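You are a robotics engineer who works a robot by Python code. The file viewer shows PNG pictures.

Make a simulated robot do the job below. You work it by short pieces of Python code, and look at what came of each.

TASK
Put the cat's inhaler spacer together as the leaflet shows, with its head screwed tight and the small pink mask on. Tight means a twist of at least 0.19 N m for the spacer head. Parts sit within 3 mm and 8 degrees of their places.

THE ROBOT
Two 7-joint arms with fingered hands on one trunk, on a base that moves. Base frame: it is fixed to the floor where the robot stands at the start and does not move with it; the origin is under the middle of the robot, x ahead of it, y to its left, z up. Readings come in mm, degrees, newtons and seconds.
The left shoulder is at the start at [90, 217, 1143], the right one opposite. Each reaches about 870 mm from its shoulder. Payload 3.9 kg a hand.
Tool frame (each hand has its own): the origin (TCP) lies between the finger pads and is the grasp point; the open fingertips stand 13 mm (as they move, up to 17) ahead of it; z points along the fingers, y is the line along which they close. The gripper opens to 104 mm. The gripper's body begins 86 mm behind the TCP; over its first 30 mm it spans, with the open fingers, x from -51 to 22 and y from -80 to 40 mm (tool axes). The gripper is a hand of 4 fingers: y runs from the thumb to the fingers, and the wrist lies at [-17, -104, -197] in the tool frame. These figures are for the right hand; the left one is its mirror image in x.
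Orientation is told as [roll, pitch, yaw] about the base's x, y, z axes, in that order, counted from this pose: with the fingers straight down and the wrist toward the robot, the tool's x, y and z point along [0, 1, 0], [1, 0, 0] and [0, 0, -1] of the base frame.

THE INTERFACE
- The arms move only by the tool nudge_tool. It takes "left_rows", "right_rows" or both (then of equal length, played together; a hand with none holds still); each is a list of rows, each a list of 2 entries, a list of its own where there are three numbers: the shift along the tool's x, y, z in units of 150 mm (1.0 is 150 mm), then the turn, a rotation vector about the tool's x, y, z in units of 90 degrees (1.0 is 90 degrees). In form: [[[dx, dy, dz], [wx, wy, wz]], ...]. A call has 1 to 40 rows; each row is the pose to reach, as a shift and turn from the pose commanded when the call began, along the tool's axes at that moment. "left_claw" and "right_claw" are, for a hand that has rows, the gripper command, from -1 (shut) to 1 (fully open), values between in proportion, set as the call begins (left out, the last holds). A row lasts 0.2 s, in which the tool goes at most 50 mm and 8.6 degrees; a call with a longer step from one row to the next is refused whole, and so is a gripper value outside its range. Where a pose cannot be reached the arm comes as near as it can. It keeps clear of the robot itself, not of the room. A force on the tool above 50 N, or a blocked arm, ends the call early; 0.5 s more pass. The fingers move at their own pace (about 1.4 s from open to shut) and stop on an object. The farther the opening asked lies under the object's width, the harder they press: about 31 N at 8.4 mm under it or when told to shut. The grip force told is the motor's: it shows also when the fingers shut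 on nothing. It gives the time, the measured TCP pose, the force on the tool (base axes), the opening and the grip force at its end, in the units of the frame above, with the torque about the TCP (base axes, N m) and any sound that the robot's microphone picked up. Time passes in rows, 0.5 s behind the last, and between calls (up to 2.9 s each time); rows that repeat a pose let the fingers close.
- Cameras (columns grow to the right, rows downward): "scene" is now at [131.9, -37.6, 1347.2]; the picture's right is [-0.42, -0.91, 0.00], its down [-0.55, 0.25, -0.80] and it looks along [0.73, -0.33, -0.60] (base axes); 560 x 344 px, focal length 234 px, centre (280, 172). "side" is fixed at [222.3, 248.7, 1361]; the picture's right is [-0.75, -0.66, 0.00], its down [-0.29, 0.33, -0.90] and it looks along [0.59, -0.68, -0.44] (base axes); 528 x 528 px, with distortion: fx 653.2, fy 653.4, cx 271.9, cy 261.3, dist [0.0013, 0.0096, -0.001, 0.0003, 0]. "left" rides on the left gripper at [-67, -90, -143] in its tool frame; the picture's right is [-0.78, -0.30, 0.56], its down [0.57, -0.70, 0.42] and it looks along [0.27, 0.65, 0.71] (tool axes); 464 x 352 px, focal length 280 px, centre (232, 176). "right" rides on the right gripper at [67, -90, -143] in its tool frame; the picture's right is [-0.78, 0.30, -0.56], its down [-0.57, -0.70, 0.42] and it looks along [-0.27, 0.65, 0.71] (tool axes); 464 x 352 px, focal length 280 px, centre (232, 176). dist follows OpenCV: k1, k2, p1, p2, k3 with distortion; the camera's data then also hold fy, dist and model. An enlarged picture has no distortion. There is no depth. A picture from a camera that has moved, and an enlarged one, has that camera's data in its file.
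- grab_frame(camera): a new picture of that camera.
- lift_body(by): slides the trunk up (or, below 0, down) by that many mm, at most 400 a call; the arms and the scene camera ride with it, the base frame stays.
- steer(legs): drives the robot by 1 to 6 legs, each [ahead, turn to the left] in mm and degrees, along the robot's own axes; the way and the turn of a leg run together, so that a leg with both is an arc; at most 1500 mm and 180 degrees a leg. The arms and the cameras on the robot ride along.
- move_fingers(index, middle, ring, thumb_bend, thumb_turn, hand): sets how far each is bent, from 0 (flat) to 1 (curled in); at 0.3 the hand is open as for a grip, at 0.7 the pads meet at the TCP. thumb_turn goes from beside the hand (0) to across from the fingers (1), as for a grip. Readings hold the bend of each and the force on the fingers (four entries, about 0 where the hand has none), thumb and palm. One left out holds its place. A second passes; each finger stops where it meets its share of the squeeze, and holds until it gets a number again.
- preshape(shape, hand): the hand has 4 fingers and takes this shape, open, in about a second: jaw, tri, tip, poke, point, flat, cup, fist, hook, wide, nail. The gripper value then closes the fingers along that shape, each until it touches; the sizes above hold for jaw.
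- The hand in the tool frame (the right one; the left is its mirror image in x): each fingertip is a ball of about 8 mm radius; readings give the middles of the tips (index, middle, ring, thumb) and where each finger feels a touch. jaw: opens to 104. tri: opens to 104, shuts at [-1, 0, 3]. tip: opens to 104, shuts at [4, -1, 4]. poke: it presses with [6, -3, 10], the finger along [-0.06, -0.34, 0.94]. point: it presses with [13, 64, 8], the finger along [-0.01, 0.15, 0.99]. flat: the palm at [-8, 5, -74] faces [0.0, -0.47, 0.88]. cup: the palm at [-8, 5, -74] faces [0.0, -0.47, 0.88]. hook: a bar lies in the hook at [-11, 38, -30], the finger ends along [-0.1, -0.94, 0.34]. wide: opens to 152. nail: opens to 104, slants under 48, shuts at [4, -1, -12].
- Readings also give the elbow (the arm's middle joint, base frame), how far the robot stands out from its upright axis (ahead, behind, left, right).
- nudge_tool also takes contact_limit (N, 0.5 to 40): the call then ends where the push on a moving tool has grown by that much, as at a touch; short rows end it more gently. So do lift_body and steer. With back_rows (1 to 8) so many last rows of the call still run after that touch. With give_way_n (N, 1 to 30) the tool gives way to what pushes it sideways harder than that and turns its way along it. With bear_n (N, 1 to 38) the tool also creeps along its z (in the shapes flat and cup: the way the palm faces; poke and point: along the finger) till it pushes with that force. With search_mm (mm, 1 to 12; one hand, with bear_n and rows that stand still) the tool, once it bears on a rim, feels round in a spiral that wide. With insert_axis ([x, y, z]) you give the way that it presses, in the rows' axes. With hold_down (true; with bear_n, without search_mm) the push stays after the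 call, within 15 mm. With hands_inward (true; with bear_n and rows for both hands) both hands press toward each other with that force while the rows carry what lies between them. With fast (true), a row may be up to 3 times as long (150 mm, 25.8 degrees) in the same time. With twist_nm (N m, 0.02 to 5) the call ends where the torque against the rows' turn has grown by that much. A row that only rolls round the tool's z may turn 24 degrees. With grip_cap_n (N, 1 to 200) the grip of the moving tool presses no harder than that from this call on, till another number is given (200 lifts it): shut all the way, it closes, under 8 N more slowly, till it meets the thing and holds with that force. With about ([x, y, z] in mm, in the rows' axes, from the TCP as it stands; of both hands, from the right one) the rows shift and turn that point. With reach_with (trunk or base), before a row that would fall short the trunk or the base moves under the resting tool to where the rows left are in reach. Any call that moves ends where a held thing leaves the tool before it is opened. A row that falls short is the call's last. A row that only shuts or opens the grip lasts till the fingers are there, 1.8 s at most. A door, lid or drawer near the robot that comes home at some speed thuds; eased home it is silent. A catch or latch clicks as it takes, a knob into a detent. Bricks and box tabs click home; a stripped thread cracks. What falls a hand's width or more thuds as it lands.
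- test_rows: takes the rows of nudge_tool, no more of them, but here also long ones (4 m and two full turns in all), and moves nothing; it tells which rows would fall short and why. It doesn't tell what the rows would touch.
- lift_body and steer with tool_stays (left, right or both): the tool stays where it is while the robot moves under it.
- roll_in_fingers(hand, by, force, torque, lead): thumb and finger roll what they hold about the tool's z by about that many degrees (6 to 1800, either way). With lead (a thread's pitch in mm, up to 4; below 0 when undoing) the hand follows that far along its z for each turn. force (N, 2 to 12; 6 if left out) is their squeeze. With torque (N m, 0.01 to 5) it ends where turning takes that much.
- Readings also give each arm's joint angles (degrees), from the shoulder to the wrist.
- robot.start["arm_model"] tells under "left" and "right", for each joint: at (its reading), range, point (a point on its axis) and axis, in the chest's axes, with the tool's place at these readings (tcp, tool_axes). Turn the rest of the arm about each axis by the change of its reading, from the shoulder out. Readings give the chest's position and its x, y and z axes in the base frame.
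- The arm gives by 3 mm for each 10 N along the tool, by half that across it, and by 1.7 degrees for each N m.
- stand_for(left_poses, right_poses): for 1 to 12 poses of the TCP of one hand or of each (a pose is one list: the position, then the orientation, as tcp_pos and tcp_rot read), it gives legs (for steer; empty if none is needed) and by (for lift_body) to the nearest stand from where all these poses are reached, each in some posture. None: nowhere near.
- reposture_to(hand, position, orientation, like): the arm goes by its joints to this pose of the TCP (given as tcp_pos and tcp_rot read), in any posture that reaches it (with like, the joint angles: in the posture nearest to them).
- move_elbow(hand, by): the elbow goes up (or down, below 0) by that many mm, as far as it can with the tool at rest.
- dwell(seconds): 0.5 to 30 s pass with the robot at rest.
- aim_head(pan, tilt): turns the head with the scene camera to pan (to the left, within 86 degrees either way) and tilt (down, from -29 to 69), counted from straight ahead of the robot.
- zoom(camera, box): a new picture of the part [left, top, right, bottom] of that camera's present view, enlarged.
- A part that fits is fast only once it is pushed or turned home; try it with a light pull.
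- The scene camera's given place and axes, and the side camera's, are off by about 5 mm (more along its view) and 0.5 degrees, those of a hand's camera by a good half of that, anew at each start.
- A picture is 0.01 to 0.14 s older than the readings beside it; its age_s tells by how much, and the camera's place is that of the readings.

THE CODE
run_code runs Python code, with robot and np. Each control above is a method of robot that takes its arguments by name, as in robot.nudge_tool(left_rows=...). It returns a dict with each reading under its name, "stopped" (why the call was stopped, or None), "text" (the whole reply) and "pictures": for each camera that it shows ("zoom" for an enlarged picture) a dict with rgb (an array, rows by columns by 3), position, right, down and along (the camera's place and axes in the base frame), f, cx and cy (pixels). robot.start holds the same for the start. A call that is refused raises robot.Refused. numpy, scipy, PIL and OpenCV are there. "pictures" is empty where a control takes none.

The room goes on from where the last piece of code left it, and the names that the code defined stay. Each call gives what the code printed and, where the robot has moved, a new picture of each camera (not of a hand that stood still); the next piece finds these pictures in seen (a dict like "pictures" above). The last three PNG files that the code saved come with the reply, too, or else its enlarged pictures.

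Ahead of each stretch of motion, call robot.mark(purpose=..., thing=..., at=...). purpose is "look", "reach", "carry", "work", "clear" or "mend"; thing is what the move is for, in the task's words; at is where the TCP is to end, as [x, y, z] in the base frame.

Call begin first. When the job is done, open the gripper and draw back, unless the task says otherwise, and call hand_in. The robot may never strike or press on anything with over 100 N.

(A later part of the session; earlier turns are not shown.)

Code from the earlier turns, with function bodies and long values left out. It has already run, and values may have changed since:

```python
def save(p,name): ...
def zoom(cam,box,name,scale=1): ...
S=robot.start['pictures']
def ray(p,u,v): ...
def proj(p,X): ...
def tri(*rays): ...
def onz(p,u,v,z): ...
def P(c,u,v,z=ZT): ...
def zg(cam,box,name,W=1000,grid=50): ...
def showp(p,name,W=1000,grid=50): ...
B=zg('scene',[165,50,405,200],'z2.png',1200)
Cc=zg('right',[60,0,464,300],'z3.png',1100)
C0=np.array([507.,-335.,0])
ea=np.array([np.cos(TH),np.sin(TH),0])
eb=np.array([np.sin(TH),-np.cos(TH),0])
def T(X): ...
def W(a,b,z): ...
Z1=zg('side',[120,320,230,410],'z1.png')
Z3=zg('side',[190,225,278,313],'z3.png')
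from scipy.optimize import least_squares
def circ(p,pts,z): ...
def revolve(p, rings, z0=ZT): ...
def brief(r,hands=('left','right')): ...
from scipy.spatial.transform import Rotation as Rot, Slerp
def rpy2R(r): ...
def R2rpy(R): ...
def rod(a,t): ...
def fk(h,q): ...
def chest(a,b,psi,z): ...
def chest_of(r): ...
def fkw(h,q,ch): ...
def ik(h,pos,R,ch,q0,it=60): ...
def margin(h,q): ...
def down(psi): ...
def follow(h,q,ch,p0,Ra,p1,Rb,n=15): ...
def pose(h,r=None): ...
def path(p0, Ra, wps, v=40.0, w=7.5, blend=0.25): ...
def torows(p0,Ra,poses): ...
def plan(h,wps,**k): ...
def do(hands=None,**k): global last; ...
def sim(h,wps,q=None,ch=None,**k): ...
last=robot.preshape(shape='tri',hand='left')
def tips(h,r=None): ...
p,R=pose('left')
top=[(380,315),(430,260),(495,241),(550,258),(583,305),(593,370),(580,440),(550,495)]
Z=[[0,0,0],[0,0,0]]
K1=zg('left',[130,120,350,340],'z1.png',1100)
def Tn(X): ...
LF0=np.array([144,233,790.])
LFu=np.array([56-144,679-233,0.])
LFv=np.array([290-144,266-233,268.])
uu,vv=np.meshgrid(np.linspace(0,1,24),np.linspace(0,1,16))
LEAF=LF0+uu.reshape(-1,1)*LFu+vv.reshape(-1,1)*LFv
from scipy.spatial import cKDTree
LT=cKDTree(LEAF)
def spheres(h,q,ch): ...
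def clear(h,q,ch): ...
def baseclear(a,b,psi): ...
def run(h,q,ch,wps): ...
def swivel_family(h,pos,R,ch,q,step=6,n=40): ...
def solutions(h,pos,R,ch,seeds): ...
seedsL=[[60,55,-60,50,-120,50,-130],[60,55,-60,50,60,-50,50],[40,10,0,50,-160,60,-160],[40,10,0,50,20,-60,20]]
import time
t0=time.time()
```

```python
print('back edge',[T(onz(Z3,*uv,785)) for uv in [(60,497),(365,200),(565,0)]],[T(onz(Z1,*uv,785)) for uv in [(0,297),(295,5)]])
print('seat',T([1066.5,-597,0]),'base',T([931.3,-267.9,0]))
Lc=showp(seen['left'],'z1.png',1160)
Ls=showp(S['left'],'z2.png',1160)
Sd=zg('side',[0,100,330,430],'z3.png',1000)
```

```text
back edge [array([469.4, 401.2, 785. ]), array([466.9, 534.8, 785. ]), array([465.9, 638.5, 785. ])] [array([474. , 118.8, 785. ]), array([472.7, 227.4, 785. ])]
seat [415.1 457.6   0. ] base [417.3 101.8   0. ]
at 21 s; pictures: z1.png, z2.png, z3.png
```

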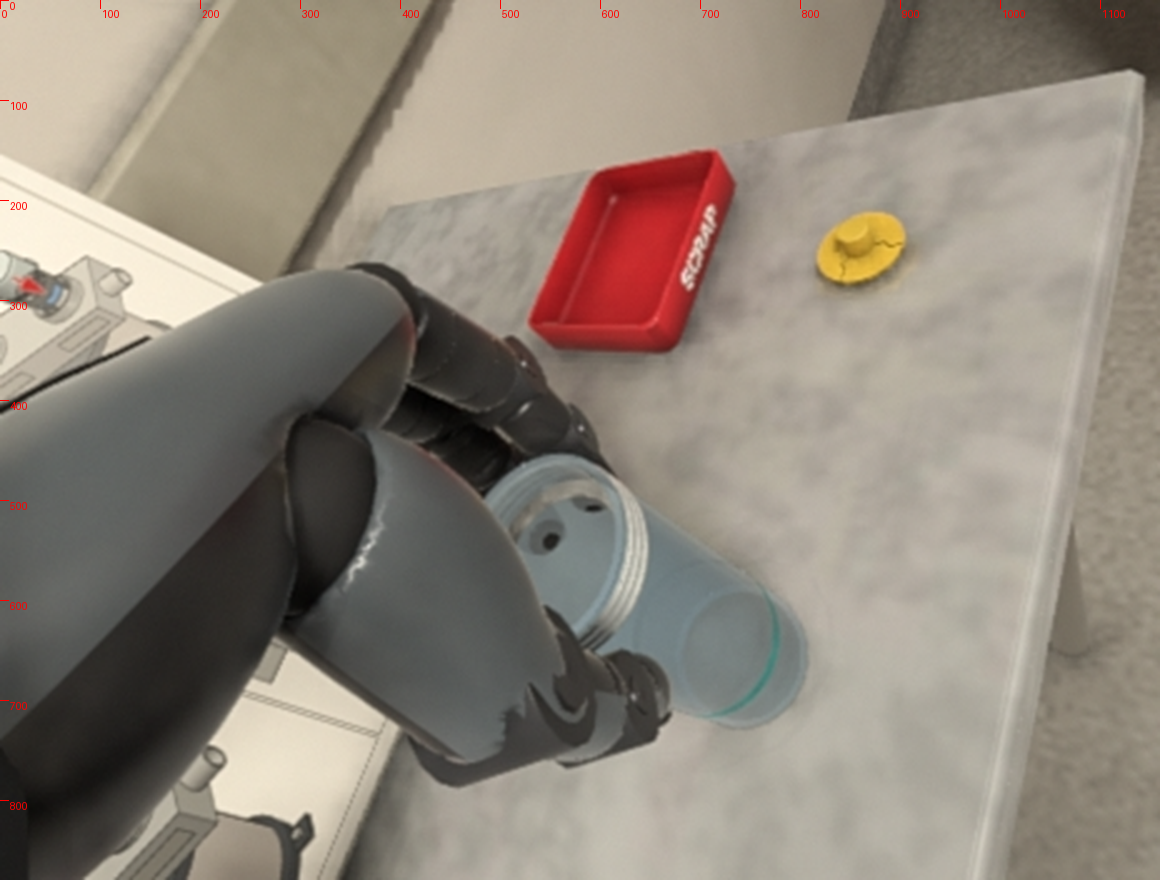

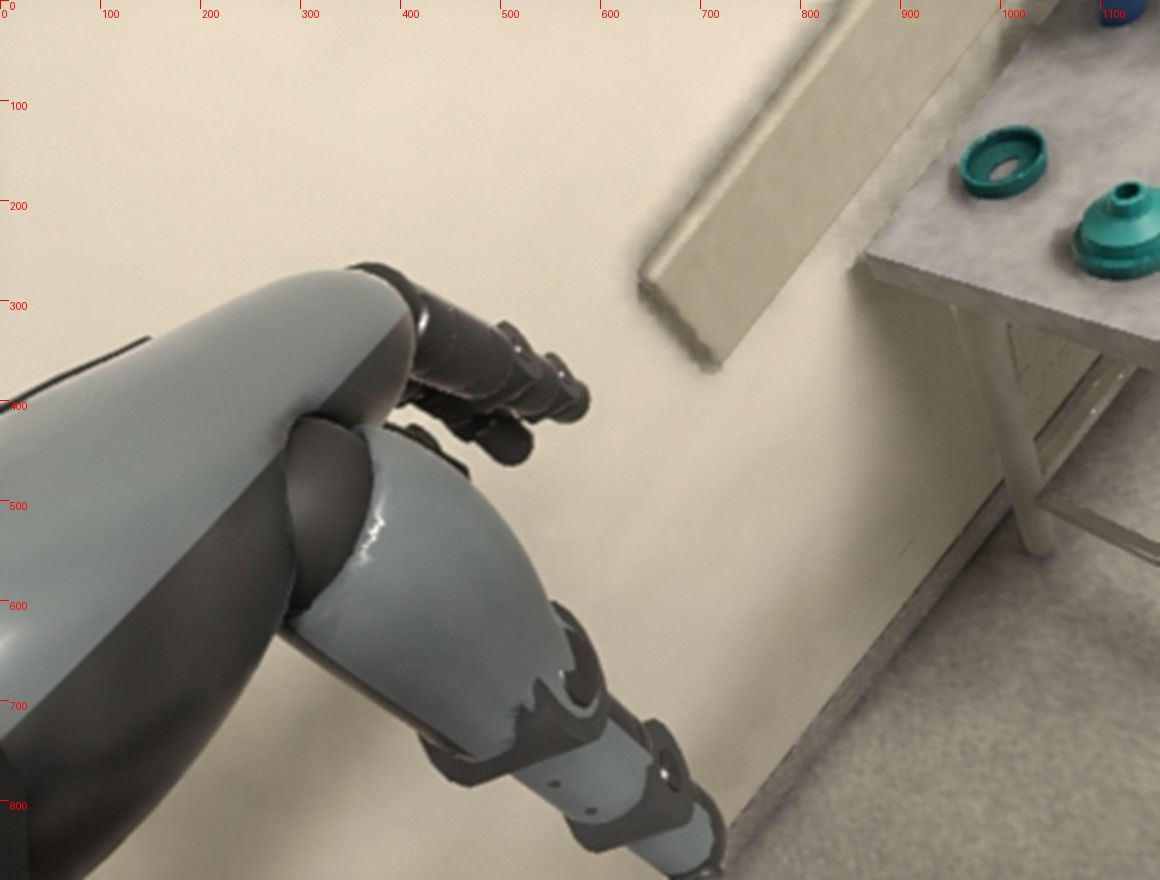

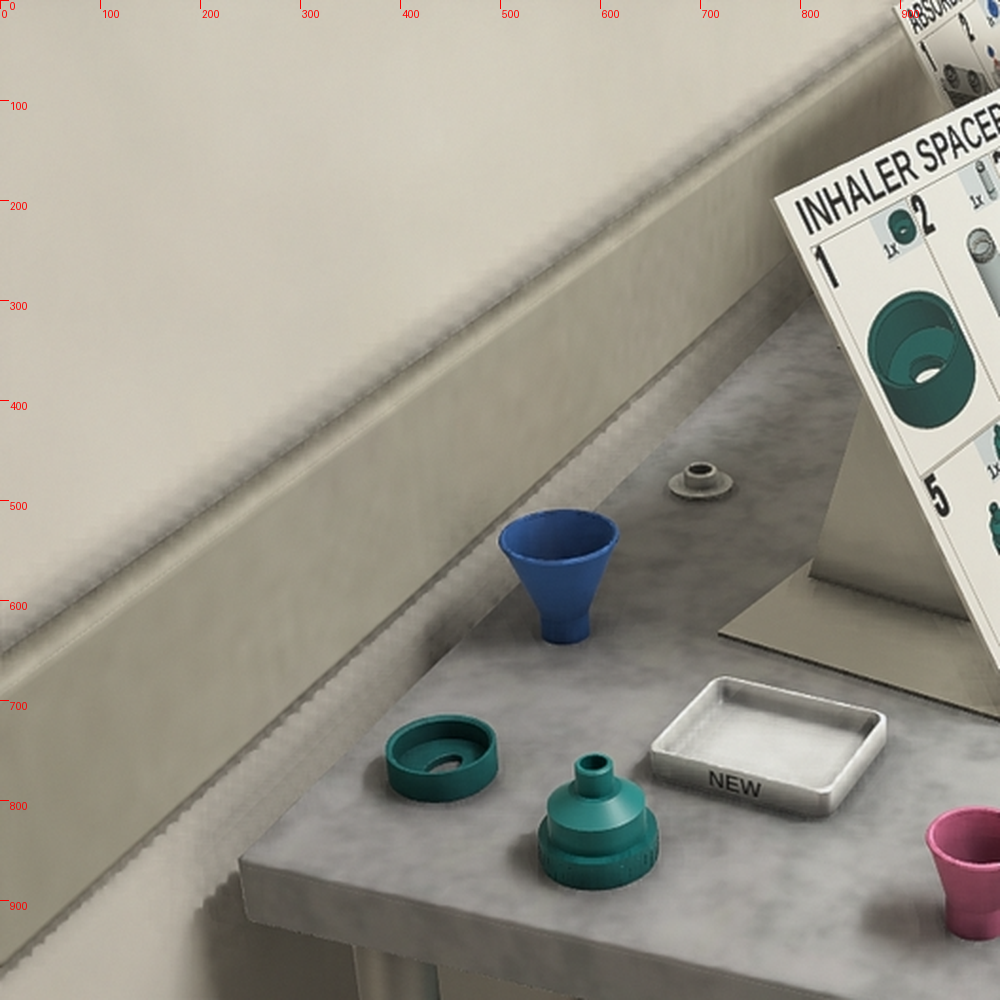

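```python
def fitline(obs,th=None,x0=(475,850)):
    def f(x):
        t=np.radians(th if th else x[2]); e1=np.array([np.cos(t),np.sin(t),0]); e2=np.array([np.sin(t),-np.cos(t),0])
        P0=W(0,300,0)+e1*x[0]+[0,0,x[1]]; o=[]
        for p,pts in obs:
            for uv in pts:
                c,d=ray(p,*uv); n=np.cross(d,e2); n/=np.linalg.norm(n); o.append((P0-c)@n)
        return o
    s=least_squares(f,list(x0)+([] if th else [22])); return s.x,s.fun
print('back edge',fitline([(Sd,[(240,858),(465,638),(810,300)]),(Ls,[(866,256),(1050,8)]),(Lc,[(388,206)]),(Cc,[(224,153),(440,235)]),(B,[(303,562),(520,450)])]))
print('rail low',fitline([(Sd,[(0,965),(400,607),(790,255)]),(Ls,[(718,366),(1000,8)]),(Lc,[(288,266),(432,8)]),(Cc,[(55,3),(640,307)]),(B,[(122,584),(705,322)])],th=21.8))
print('rail top front',fitline([(Sd,[(0,693),(400,405),(740,165)]),(Ls,[(655,281),(868,5)]),(Lc,[(103,200),(252,5)]),(Cc,[(358,3),(690,232)]),(B,[(85,452),(690,226)])],th=21.8))
print('rail top back',fitline([(Sd,[(0,655),(400,365),(740,132)]),(Ls,[(640,268),(835,5)]),(Lc,[(88,190),(232,5)]),(Cc,[(388,3),(700,222)]),(B,[(75,440),(688,213)])],th=21.8))
```

```text
back edge (array([450.2, 809.5,  21.8]), array([-1.9, -2.3, -3. , -0.1,  4.5, -0.9, -7.7, 11.6, -1.4,  1.2]))
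rail low (array([467.4, 844.3]), array([-1. , -2.2, -2.8,  4.4,  0.6,  0.9,  0.2, -3. ,  0.5,  5.6, -3. ]))
rail top front (array([468. , 953.1]), array([-0.2, -2.1, -7.8,  2.6,  2.2,  3.5, -5.9,  6.4, -6.1,  6.6,  0.6]))
rail top back (array([485.5, 958.3]), array([-2.9,  0.1, -3.3,  0.4,  4.2,  4.4, -4.8,  4.8, -6.5,  3.4,  0.3]))
at 21 s; pictures: none, as the robot has not moved
```

```python
HS=[((-34,22,-82),14),((-33,18,-38),14),((-32,-8,-38),13),((-30,0,-100),20),((-28,-35,-120),23),((-17,-65,-145),40),((70,-98,-152),21),((45,-80,-150),12),((0,-50,-55),18),((12,42,-40),13),((-11,42,-40),13),((10,22,-82),15)]
def spheres(h,q,ch):
    p,R,pts=fkw(h,q,ch); sx=-1 if h=='left' else 1; S_=[]
    for s in np.linspace(0,1,5): S_.append((pts[1]*(1-s)+pts[3]*s,68))
    for s in np.linspace(0.2,1,6): S_.append((pts[3]*(1-s)+pts[5]*s,54))
    for v,rr in HS: S_.append((p+R@(np.array(v)*[sx,1,1]),rr))
    return Tn(np.array([s for s,_ in S_])),np.array([x for _,x in S_])
def clear(h,q,ch):
    X,rr=spheres(h,q,ch); A_=X[:,0]+(X[:,1]-300)*0.016
    wall=(489-A_-rr); dz=np.maximum(0,np.maximum(838-X[:,2],X[:,2]-962)); rail=(np.hypot(np.maximum(0,469-A_),dz)-rr)
    w=np.minimum(wall,rail); leaf=(LT.query(X)[0]-rr)
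    return round(w[:11].min()),round(w[11:].min()),round(leaf.min())
def leanR(ph,l): return down(ph)@Rot.from_euler('y',l,degrees=True).as_matrix()
print('lean check, wrist offset',Tn(np.array([leanR(90,8)@[17,-104,-197]+C0])))
seedsL=[[60,55,-60,50,-120,50,-130],[90,53,-131,52,-67,26,-142],[60,55,-60,50,60,-50,50],[40,10,0,50,-160,60,-160],[40,10,0,50,20,-60,20]]
def best(h,pos,R,ch,seeds,cap=45):
    sol=solutions(h,pos,R,ch,seeds); res=[]
    for sg in (1,-1):
        ss=[]
        for q in sol:
            if q[5]*sg>0:
                c=clear(h,q,ch); ss.append((min(c[0],c[2],3*margin(h,q)),q,c))
        if ss:
            sc,q,c=max(ss,key=lambda t:t[0]); res.append((round(sc),c,q.round().astype(int).tolist()))
    return res
for (a,b,psi) in [(-60,-290,100),(0,-280,90),(0,-280,100),(60,-275,90)]:
  for z in (1122,1222):
    ch=chest(a,b,psi,z)
    print((a,b,psi,z),round(baseclear(a,b,psi)))
    print('   seat',best('left',W(415,458,800),leanR(75,8),ch,seedsL))
    print('   tube',best('left',W(417,102,897),down(75),ch,seedsL))
```

```text
lean check, wrist offset [[ -10.6 -104.   197.4]]
(-60, -290, 100, 1122) 42
   seat [(9, (43, 6, 30), [57, 72, -75, 42, -91, 37, -169]), (41, (43, 6, 41), [35, 62, -34, 62, 45, -53, 32])]
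   tube [(20, (34, 4, 186), [-3, 11, 53, 137, 26, -107, -10])]
(-60, -290, 100, 1222) 42
   seat [(19, (43, 6, 19), [44, 59, -65, 48, 56, -33, 41])]
   tube [(34, (34, 4, 186), [33, 133, -85, 120, -134, 6, -103]), (34, (34, 4, 186), [51, 134, -115, 120, -45, -7, 153])]
(0, -280, 90, 1122) 58
   seat [(38, (40, 6, 38), [81, 56, -111, 43, -80, 33, -156]), (43, (43, 6, 51), [43, 37, -24, 59, 24, -62, 28])]
   tube [(10, (14, 5, 186), [22, 144, -56, 130, -86, 12, -141])]
(0, -280, 90, 1222) 58
   seat [(19, (43, 6, 26), [63, 43, -87, 23, -90, 31, -166]), (35, (43, 6, 35), [53, 44, -69, 47, 46, -39, 47])]
   tube [(3, (25, 4, 186), [-33, 39, 30, 125, -135, 67, -171]), (25, (34, 4, 186), [-4, -14, 30, 136, 3, -90, -20])]
(0, -280, 100, 1122) 33
   seat [(36, (40, 6, 36), [85, 72, -125, 56, -77, 27, -151]), (43, (43, 6, 54), [28, 42, -6, 70, 20, -67, 24])]
   tube [(1, (1, 4, 186), [-43, 37, 56, 132, -120, 78, -171])]
(0, -280, 100, 1222) 33
   seat [(38, (38, 6, 38), [47, 61, -61, 42, -113, 35, -155]), (42, (43, 6, 42), [32, 53, -39, 60, 33, -46, 44])]
   tube [(8, (8, 4, 186), [-54, 43, 40, 126, -126, 55, -165]), (13, (34, 5, 186), [-2, -17, 48, 140, 7, -92, -26])]
(60, -275, 90, 1122) 53
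   seat [(17, (17, 6, 43), [94, 49, -134, 52, -71, 28, -143]), (43, (43, 6, 54), [40, 19, -5, 62, 2, -69, 21])]
   tube [(-29, (-29, 4, 186), [-18, 30, 37, 140, -139, 96, -170])]
(60, -275, 90, 1222) 53
   seat [(37, (37, 6, 37), [79, 40, -131, 36, -68, 23, -146]), (43, (43, 6, 46), [40, 27, -28, 50, 14, -53, 36])]
   tube [(-1, (-1, 4, 186), [-30, 28, 26, 134, -146, 74, -170]), (9, (34, 4, 186), [-16, -14, 13, 141, -4, -86, -10])]
at 21 s; pictures: none, as the robot has not moved
```

```python
def sideR(psi,h='right'):
    z=ea*np.cos(np.radians(psi))+eb*np.sin(np.radians(psi)); x=np.array([0,0,1.]) if h=='right' else np.array([0,0,-1.])
    return np.c_[x,np.cross(z,x),z]
seedsR=[[2.6,85,30,127,84,-89,35],[40,20,0,60,0,-30,0],[40,20,0,60,90,-30,0],[40,20,0,60,-90,30,0],[40,20,0,60,90,30,-90],[40,20,0,60,-90,-30,90]]
print('tube from the aisle')
for (a,b,psi) in [(-340,-50,90),(-340,-200,90),(-340,-350,90)]:
  for z in (1122,):
    ch=chest(a,b,psi,z)
    for ph in (-60,75): print((a,b,psi,z,ph),best('left',W(417,102,897),down(ph),ch,seedsL+[[50,120,-60,100,-120,60,0]]))
for (a,b,psi,z) in [(-30,-300,55,1172),(-30,-300,70,1222),(-130,-270,50,1172)]:
    ch=chest(a,b,psi,z); print((a,b,psi,z),round(baseclear(a,b,psi)))
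    for nm,pos,ph in [('work',W(380,125,925),40),('work',W(380,125,985),40),('orange',W(77,138,800),60),('head',W(311,60,805),30),('pink',W(125,67,825),50)]:
        print('   ',nm,best('left',pos,down(ph),ch,seedsL))
    for ps in (0,20,40): print('    right',ps,best('right',W(380,125,858),sideR(ps),ch,seedsR))
```

```text
tube from the aisle
(-340, -50, 90, 1122, -60) [(54, (87, 11, 54), [33, 128, -86, 79, -79, 71, -68]), (50, (87, 11, 54), [38, 130, -87, 101, 92, -72, 134])]
(-340, -50, 90, 1122, 75) [(34, (34, 4, 186), [-25, 43, 76, 91, 66, -95, -38])]
(-340, -200, 90, 1122, -60) [(54, (87, 11, 54), [38, 105, -66, 57, -95, 91, -65]), (54, (87, 11, 54), [25, 108, -54, 80, 87, -91, 136])]
(-340, -200, 90, 1122, 75) [(34, (34, 4, 186), [65, 127, -103, 82, 149, -36, -45])]
(-340, -350, 90, 1122, -60) []
(-340, -350, 90, 1122, 75) [(34, (34, 4, 186), [25, 105, -51, 65, 130, -39, -24])]
(-30, -300, 55, 1172) 58
    work [(44, (52, 39, 133), [124, 42, -132, 98, -98, 43, -82]), (48, (128, 39, 133), [25, -3, -22, 104, -18, -99, 38])]
    work [(46, (53, 59, 141), [130, 47, -132, 99, -90, 46, -91]), (33, (52, 59, 141), [132, 48, -136, 121, 70, -46, 117])]
    orange [(74, (106, 340, 74), [84, 11, -92, 90, -136, 76, -77]), (74, (90, 340, 74), [60, 12, -91, 102, 21, -89, 104])]
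    head [(58, (58, 107, 162), [110, 30, -126, 105, -116, 58, -47]), (67, (193, 107, 162), [5, 3, -40, 108, -28, -93, 61])]
    pink [(111, (130, 294, 125), [110, 14, -110, 106, -117, 68, -50]), (61, (64, 294, 125), [93, 22, -111, 124, 42, -83, 139])]
    right 0 [(126, (236, 116, 126), [23, 22, -56, 98, 122, 43, -1]), (110, (236, 116, 126), [57, 27, -106, 80, -47, -69, -135])]
    right 20 [(111, (189, 109, 145), [31, 14, -66, 91, 123, 73, 1])]
    right 40 [(62, (125, 85, 154), [36, -1, -66, 74, 122, 94, 2])]
(-30, -300, 70, 1222) 82
    work [(21, (21, 39, 133), [120, 59, -140, 109, -115, 46, -67]), (63, (128, 39, 133), [9, 1, -11, 114, -22, -94, 37])]
    work [(12, (12, 59, 141), [127, 66, -139, 112, -108, 50, -78]), (44, (128, 59, 141), [17, -8, -4, 116, -29, -100, 26])]
    orange [(74, (114, 340, 74), [83, 22, -102, 96, -137, 75, -62]), (74, (140, 340, 74), [19, 12, -65, 100, -15, -90, 80])]
    head [(41, (41, 107, 162), [99, 44, -131, 111, -128, 62, -34]), (90, (194, 107, 162), [-10, 7, -28, 113, -32, -85, 65])]
    pink [(97, (115, 294, 125), [96, 26, -113, 112, -128, 76, -40]), (78, (224, 294, 125), [-9, 3, -53, 112, -39, -89, 64])]
    right 0 [(89, (236, 116, 126), [46, 7, -84, 73, 122, 50, 24]), (21, (236, 116, 126), [7, -16, -24, 66, 154, -12, -76])]
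    right 20 []
    right 40 []
(-130, -270, 50, 1172) 87
    work [(81, (90, 39, 133), [110, 54, -120, 91, -103, 44, -101]), (85, (88, 39, 133), [43, 42, -45, 106, 27, -87, 65])]
    work [(91, (91, 59, 141), [114, 59, -117, 92, -97, 49, -108]), (80, (80, 59, 141), [111, 62, -117, 113, 63, -53, 96])]
    orange [(74, (135, 340, 74), [83, 24, -93, 99, -138, 70, -83]), (74, (131, 340, 74), [50, 24, -84, 109, 13, -84, 90])]
    head [(83, (86, 107, 162), [99, 46, -119, 103, -126, 56, -64]), (87, (89, 107, 162), [34, 46, -62, 114, 13, -86, 91])]
    pink [(92, (164, 294, 125), [110, 26, -116, 113, -125, 60, -54]), (72, (307, 294, 125), [2, 5, -54, 117, -25, -91, 50])]
    right 0 [(111, (236, 116, 126), [61, 14, -107, 64, -36, -68, -134])]
    right 20 [(75, (189, 109, 145), [51, 2, -76, 67, 139, 82, 12])]
    right 40 []
at 21 s; pictures: none, as the robot has not moved
```

```python
ch=chest_of(last); q=np.array(last['left_joint angles']); p,R=pose('left')
w1=[(p+[0,0,50],R),(W(-40,990,1000),down(-5))]
def show(o,h,ch,step=3):
    for q,e,pts in o[::step]+[o[-1]]: print(q.round(),round(e,3),'m',round(margin(h,q)),'elbow',T(pts[3]).round(),'wrist',T(pts[5]).round(),clear(h,q,ch))
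o=sim('left',w1); show(o,'left',ch); q2=o[-1][0]
for bs in (-150,-230):
    ch2=chest(-345,bs,90,1122); print(bs,T(fkw('left',q2,ch2)[0]))
    o=sim('left',[(W(200,125,1000),down(-35)),(W(395,105,965),down(-60)),(W(417,102,930),down(-60)),(W(417,102,897),down(-60))],q=q2,ch=ch2); show(o,'left',ch2)
```

```text
[  50.  115.  -60.  121. -114.   60.  -99.] 0.0 m 23 elbow [ 129.  673. 1234.] wrist [   3.  961. 1098.] (286, 339, 125)
[  55.  114.  -54.  125. -108.   79.  -88.] 0.0 m 19 elbow [ 128.  676. 1236.] wrist [ -41.  962. 1154.] (287, 366, 127)
[  60.  101.  -49.  125. -106.  108.  -64.] 0.0 m 7 elbow [ 133.  731. 1207.] wrist [-109.  972. 1179.] (281, 414, 98)
[ 93.  96. -82. 124. -96. 114. -44.] 0.007 m 1 elbow [ 117.  766. 1233.] wrist [-146.  982. 1197.] (297, 450, 134)
[ 93.  96. -82. 124. -96. 114. -44.] 0.007 m 1 elbow [ 117.  766. 1233.] wrist [-146.  982. 1197.] (297, 450, 134)
-150 [-26.5 251.1 999.6]
[ 93.  98. -82. 124. -96. 114. -44.] 0.0 m 1 elbow [ 137.   18. 1234.] wrist [-122.  238. 1197.] (289, 438, 207)
[ 91. 117. -84. 126. -98. 113. -50.] 0.0 m 2 elbow [ 148.  -79. 1230.] wrist [ -31.  210. 1197.] (279, 349, 143)
[  88.  132.  -87.  121. -102.  110.  -58.] 0.0 m 5 elbow [ 133. -156. 1227.] wrist [  75.  180. 1196.] (295, 255, 130)
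[  85.  132.  -93.  102. -105.  105.  -62.] 0.0 m 10 elbow [ 133. -154. 1228.] wrist [ 196.  179. 1182.] (241, 152, 68)
[  82.  121. -101.   73. -101.   98.  -65.] 0.0 m 17 elbow [ 148. -100. 1224.] wrist [ 322.  187. 1155.] (115, 51, 75)
[  78.  114. -111.   65.  -94.   86.  -66.] 0.0 m 29 elbow [ 154.  -69. 1215.] wrist [ 350.  184. 1094.] (87, 11, 54)
[  78.  114. -111.   65.  -94.   86.  -66.] 0.0 m 29 elbow [ 154.  -69. 1215.] wrist [ 350.  184. 1094.] (87, 11, 54)
-230 [-26.5 171.1 999.6]
[ 93.  97. -82. 124. -96. 114. -45.] 0.0 m 1 elbow [ 137.  -61. 1233.] wrist [-121.  161. 1197.] (290, 438, 222)
[  90.  111.  -85.  118. -100.  112.  -51.] 0.0 m 3 elbow [ 149. -132. 1230.] wrist [ -16.  166. 1197.] (279, 336, 158)
[  87.  118.  -88.  104. -103.  110.  -57.] 0.0 m 5 elbow [ 148. -166. 1228.] wrist [ 107.  172. 1194.] (280, 228, 134)
[  83.  114.  -93.   81. -103.  105.  -62.] 0.0 m 10 elbow [ 151. -146. 1224.] wrist [ 236.  182. 1176.] (201, 120, 61)
[  76.  102. -100.   52.  -96.   95.  -68.] 0.0 m 20 elbow [ 152.  -89. 1204.] wrist [ 343.  185. 1130.] (94, 21, 66)
[  71.   99. -102.   49.  -91.   90.  -67.] 0.0 m 25 elbow [ 152.  -77. 1192.] wrist [ 350.  184. 1094.] (87, 11, 54)
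at 21 s; pictures: none, as the robot has not moved
```

```python
robot.mark(purpose='carry',thing='spacer tube',at=list(W(417,102,897)))
last=robot.lift_body(by=60); brief(last,['left'])
wps=[(W(-45,1030,1000),down(15))]
o=sim('left',wps); show(o,'left',chest_of(last))
do(left_rows=plan('left',wps))
print(last['left_fingertips'])
K1=zg('left',[130,120,350,340],'z1.png',1100)
```

```text
t 22.2 stopped None robot [400.3, -1022.8, -66.7] T [-363.9  593.3] psi 89.4 chest z 1183.3
left tcp [971.7, -1276.6, 950.9] T [  65.3 1048.   950.9] rot [0.0, 0.0, -22.2] F [0.2, 0.1, 0.5] M [0.02, -0.01, 0.0] w 37.3 g 20.1 ff [8.9, 9.8, 0.0, 0.0, 18.0, 0.0]
   q [55.8, 114.0, -68.1, 121.5, -116.0, 60.2, -97.4] elbow T [ 128.7  674.3 1289.8]
[  56.  113.  -67.  122. -116.   63.  -95.] 0.0 m 22 elbow [ 133.  681. 1288.] wrist [  -5.  963. 1151.] (282, 347, 172)
[  63.   99.  -61.  126. -114.   95.  -69.] 0.0 m 18 elbow [ 133.  747. 1260.] wrist [-107.  979. 1184.] (281, 423, 148)
[  66.   91.  -60.  125. -112.  106.  -60.] 0.0 m 9 elbow [ 126.  779. 1248.] wrist [-142.  987. 1197.] (287, 452, 147)
t 23.9 stopped None robot [400.3, -1022.8, -66.7] T [-363.9  593.3] psi 89.4 chest z 1183.0
left tcp [863.9, -1300.3, 1001.7] T [ -43.3 1028.3 1001.7] rot [0.2, 0.4, 7.4] F [-0.9, -0.2, -1.1] M [-0.01, 0.04, -0.01] w 36.9 g 20.2 ff [10.7, 9.6, 0.0, 0.0, 19.9, 0.0]
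   q [61.7, 91.3, -55.2, 124.3, -112.2, 106.8, -61.5] elbow T [ 128.6  777.2 1242.5]
  >> left joints allow a turn about the tool's z of: [80.0, -260.0]
[[-9.2, 26.5, 4.1], [10.8, 23.9, 3.5], [29.9, -3.6, -63.3], [-0.8, -29.5, 2.2]]
at 24 s; pictures: scene, right, left, side, z1.png
```

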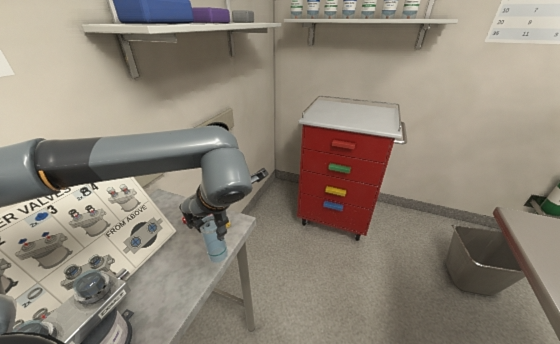

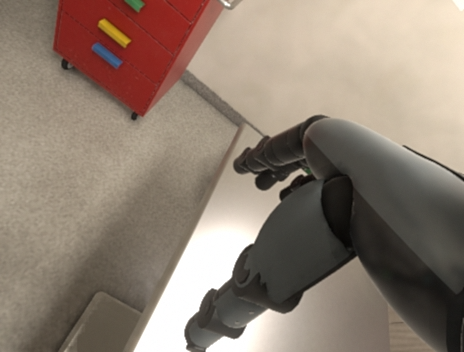

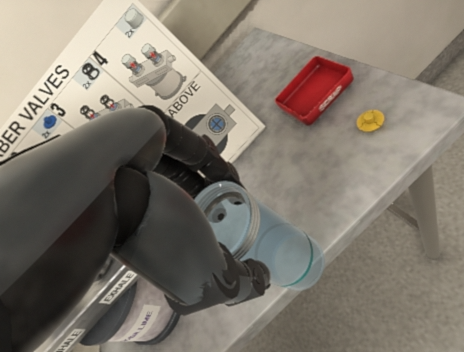

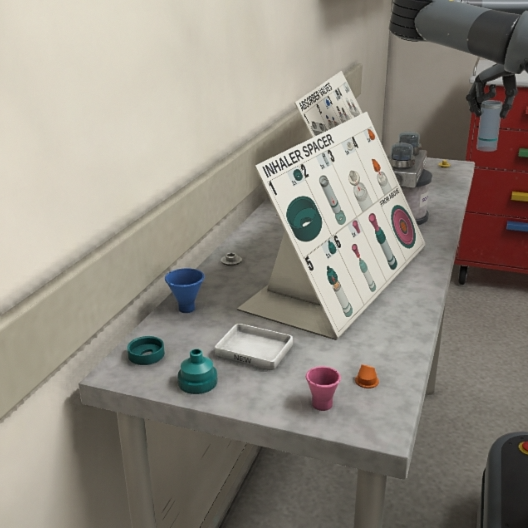

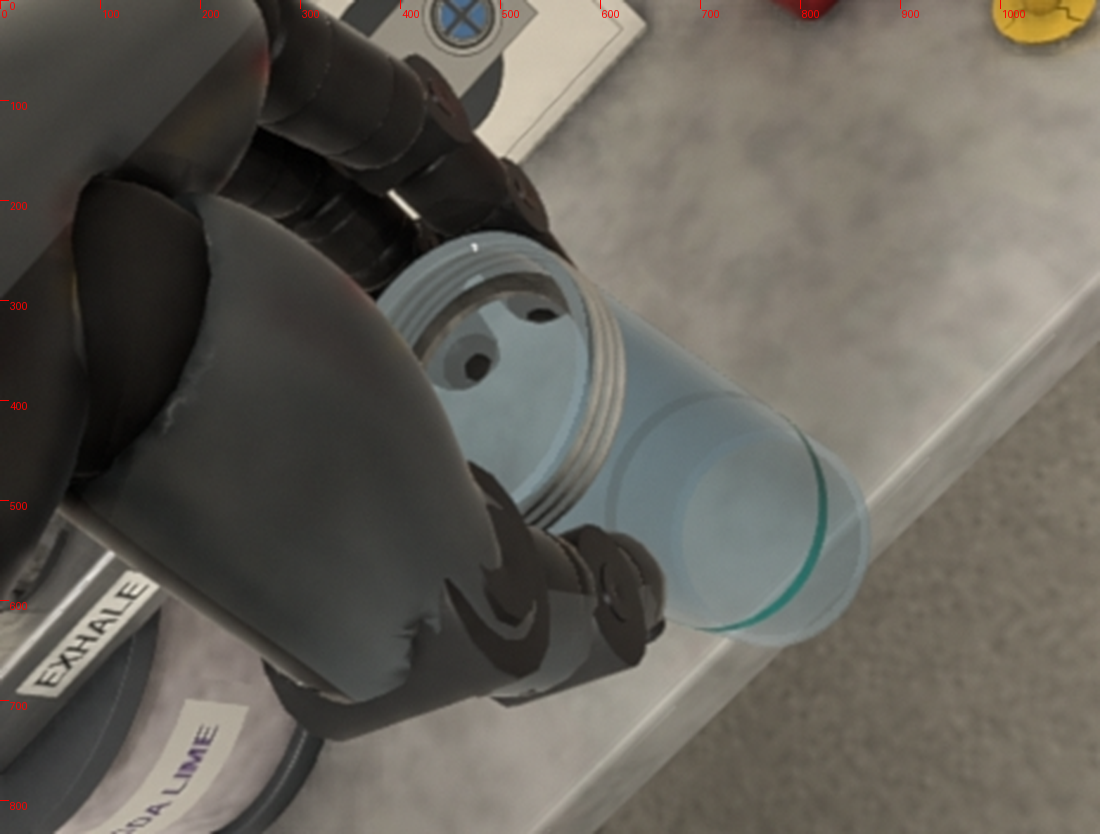

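```python
last=robot.steer(legs=[[-765,-3.0]]); brief(last,['left'])
ch=chest_of(last)
wps=[(W(200,125,1000),down(-35)),(W(385,105,975),down(-58)),(W(405,102,950),down(-60))]
o=sim('left',wps); show(o,'left',ch)
K1=zg('left',[130,120,350,340],'z1.png',1100)
```

```text
t 27.9 stopped None robot [117.1, -303.2, -70.3] T [-347.4 -179.8] psi 93.0 chest z 1183.3
left tcp [559.0, -607.8, 1003.0] T [ -57.3  271.7 1003. ] rot [-0.2, 0.0, 3.8] F [-0.9, 0.9, -0.2] M [0.0, -0.01, 0.03] w 36.1 g 19.8 ff [9.7, 10.2, 0.1, 0.0, 19.4, 0.0]
   q [61.6, 91.3, -55.2, 124.5, -112.5, 106.7, -61.3] elbow T [ 129.8   25.9 1242.2]
[  61.   93.  -55.  125. -112.  106.  -60.] 0.0 m 9 elbow [ 133.   20. 1245.] wrist [-142.  219. 1199.] (292, 467, 231)
[  55.  112.  -57.  126. -104.  100.  -54.] 0.0 m 15 elbow [ 140.  -63. 1291.] wrist [ -58.  200. 1198.] (287, 376, 158)
[ 50. 128. -65. 120. -97.  92. -52.] 0.0 m 19 elbow [ 120. -126. 1330.] wrist [  48.  181. 1197.] (308, 276, 123)
[ 47. 129. -73. 102. -93.  88. -55.] 0.0 m 18 elbow [ 118. -129. 1332.] wrist [ 172.  177. 1188.] (265, 173, 85)
[ 44. 118. -79.  72. -89.  87. -62.] 0.0 m 28 elbow [ 139.  -87. 1295.] wrist [ 304.  184. 1168.] (133, 68, 83)
[ 43. 112. -81.  62. -88.  85. -65.] 0.0 m 30 elbow [ 146.  -68. 1275.] wrist [ 338.  184. 1147.] (99, 33, 76)
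at 28 s; pictures: scene, right, left, side, z1.png
```

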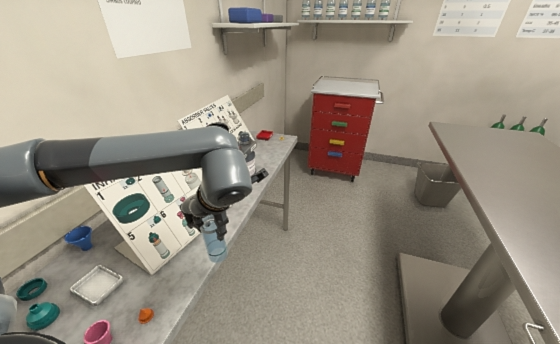

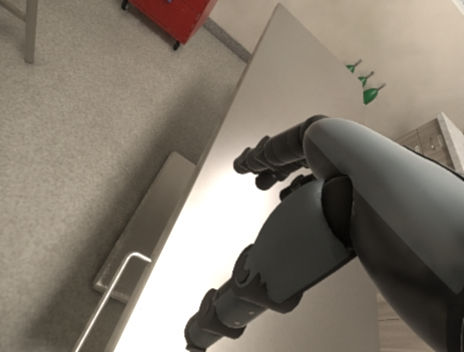

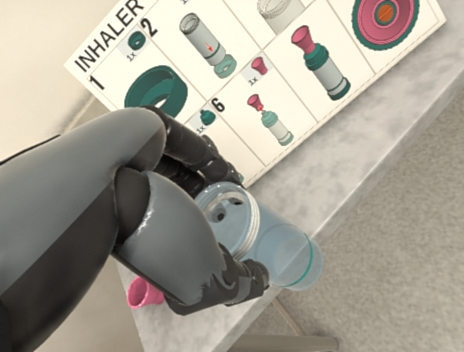

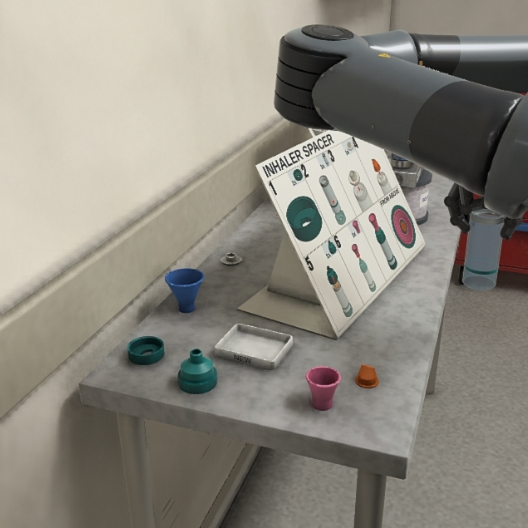

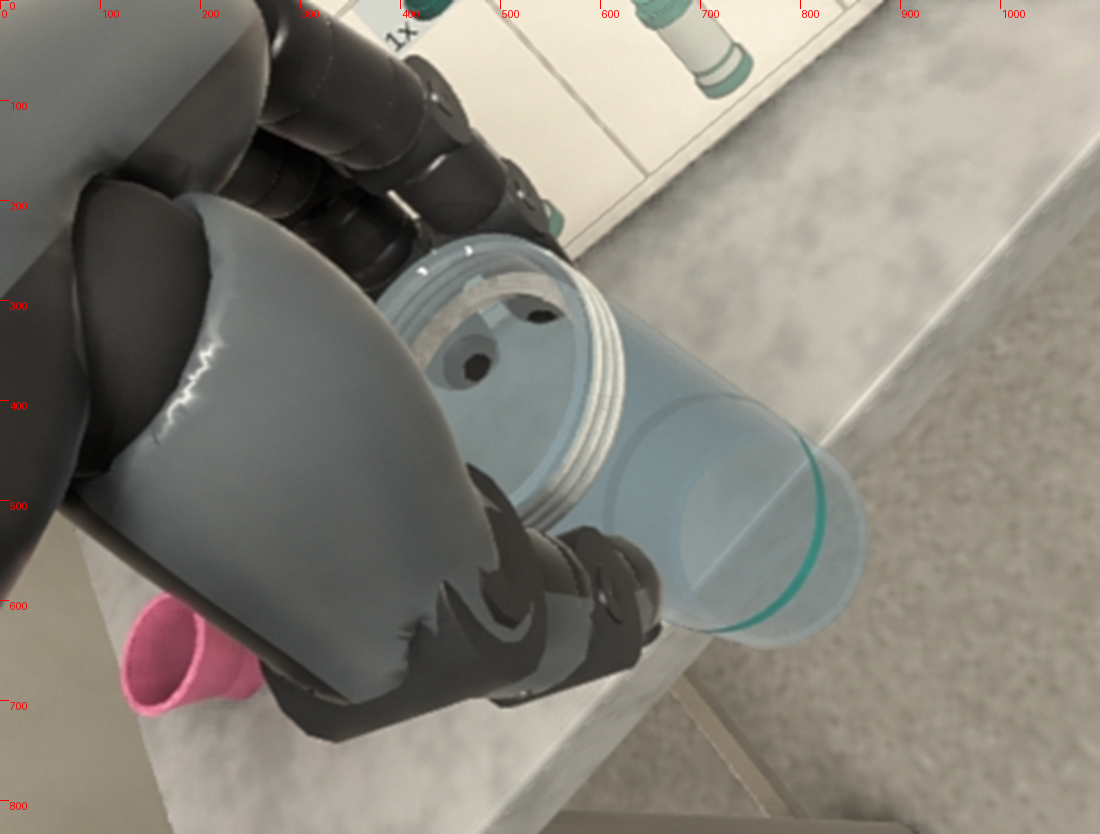

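```python
robot.mark(purpose='carry',thing='spacer tube into the base',at=list(W(417,102,897)))
wps=[(W(180,130,1000),down(-32)),(W(380,105,975),down(-58)),(W(408,102,935),down(-60))]
do(left_rows=plan('left',wps))
K1=zg('left',[190,160,370,330],'z1.png',1100)
K2=zg('side',[60,200,240,380],'z2.png',1100)
K3=zg('scene',[0,170,110,320],'z3.png',1100)
```

```text
t 31.5 stopped None robot [117.1, -303.2, -70.3] T [-347.4 -179.8] psi 93.0 chest z 1183.5
left tcp [924.2, -271.5, 933.5] T [409.4 102.4 933.5] rot [0.0, -0.2, 82.8] F [-0.1, 0.1, -0.9] M [0.01, 0.0, 0.03] w 36.1 g 20.5 ff [9.8, 9.8, 0.0, 0.1, 18.9, 0.0]
   q [38.5, 110.6, -78.8, 60.6, -86.5, 82.9, -64.4] elbow T [ 148.3  -59.7 1267.6]
  >> left joints allow a turn about the tool's z of: [80.0, -40.0]
at 31 s; pictures: scene, left, side, z1.png, z2.png, z3.png
```

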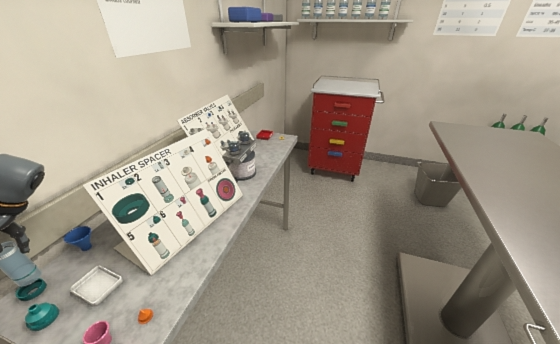

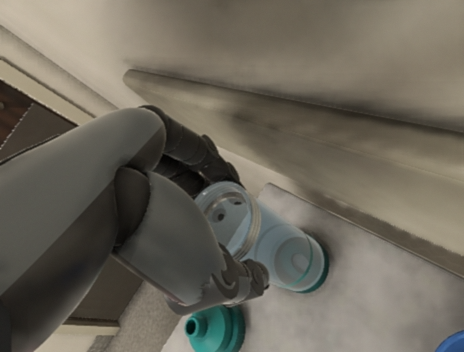

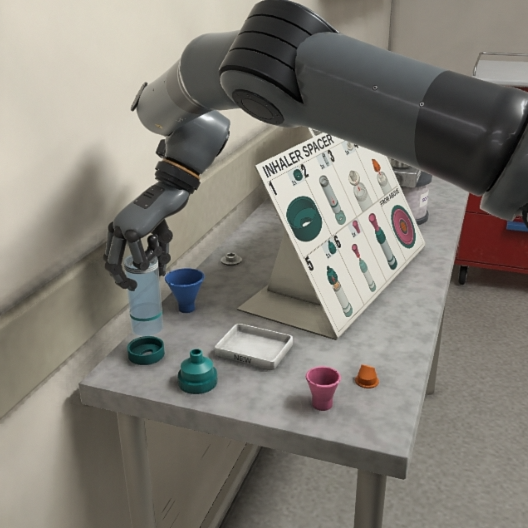

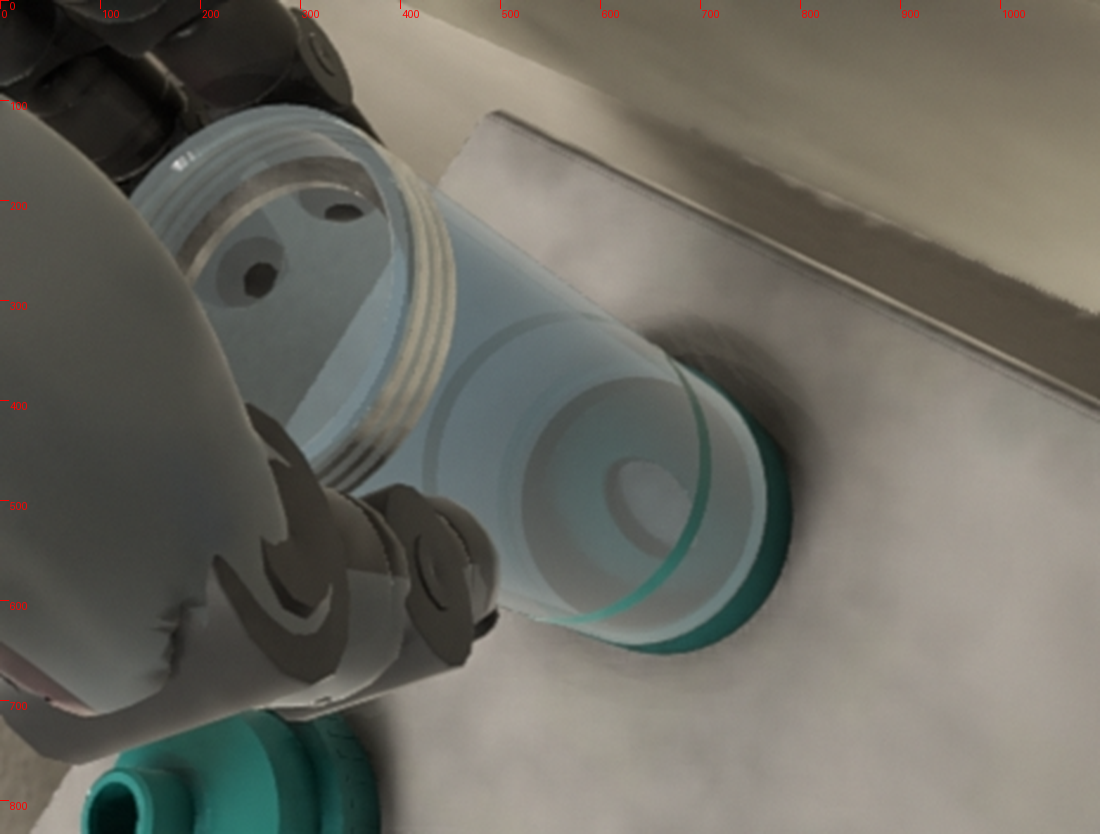

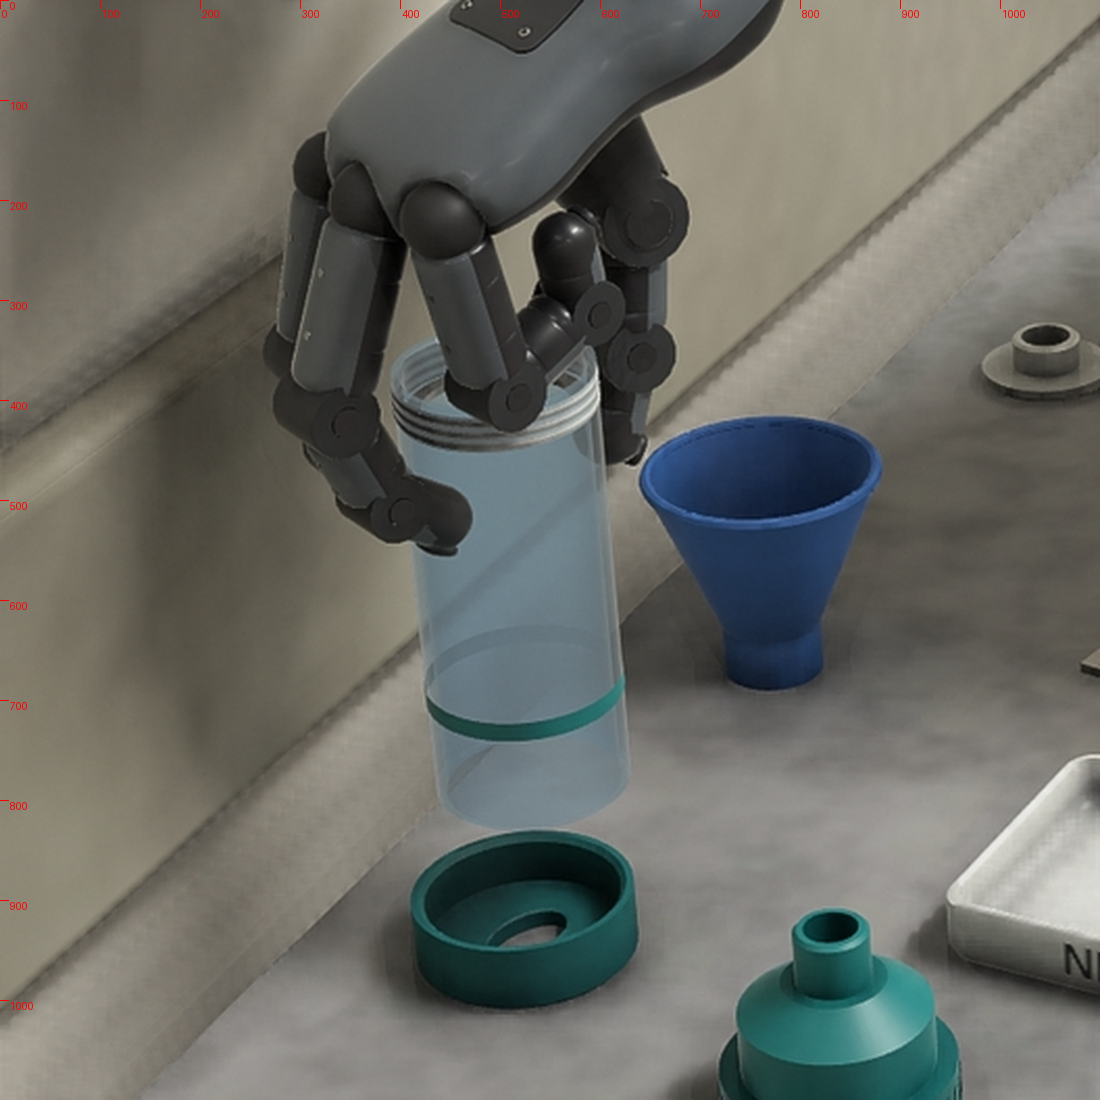

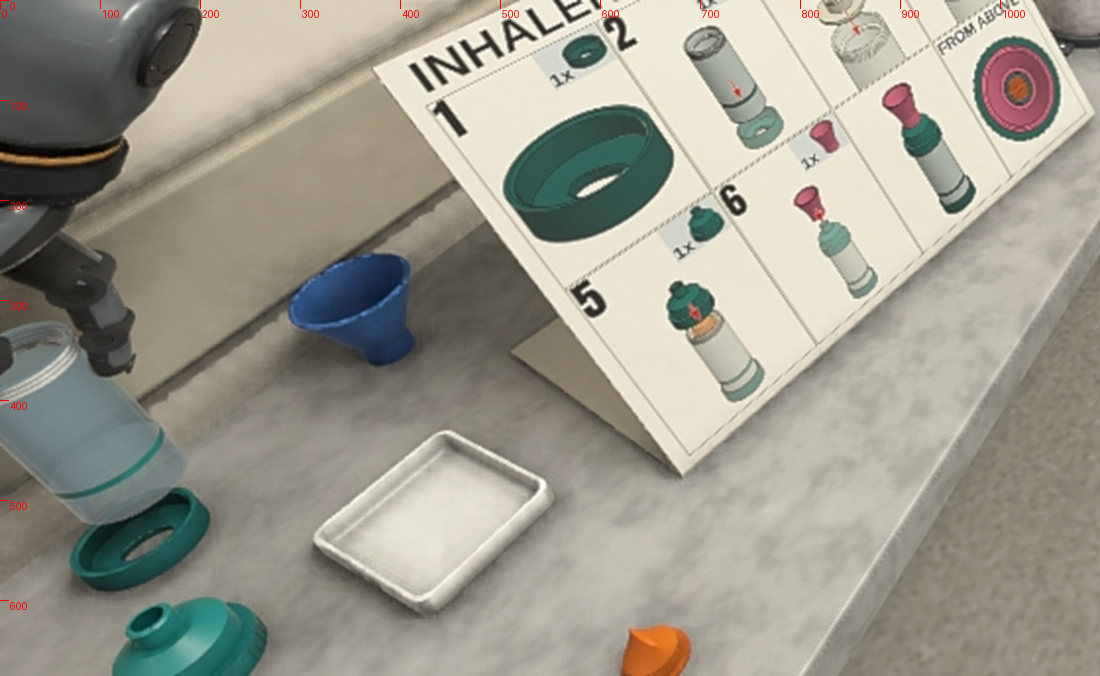

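```python
K2=zg('side',[100,250,195,372],'z2.png',1100)
K3=zg('scene',[0,240,93,305],'z3.png',1300)
K1=zg('left',[250,210,345,305],'z1.png',1100)
```

```text
at 31 s; pictures: z2.png, z3.png, z1.png
```

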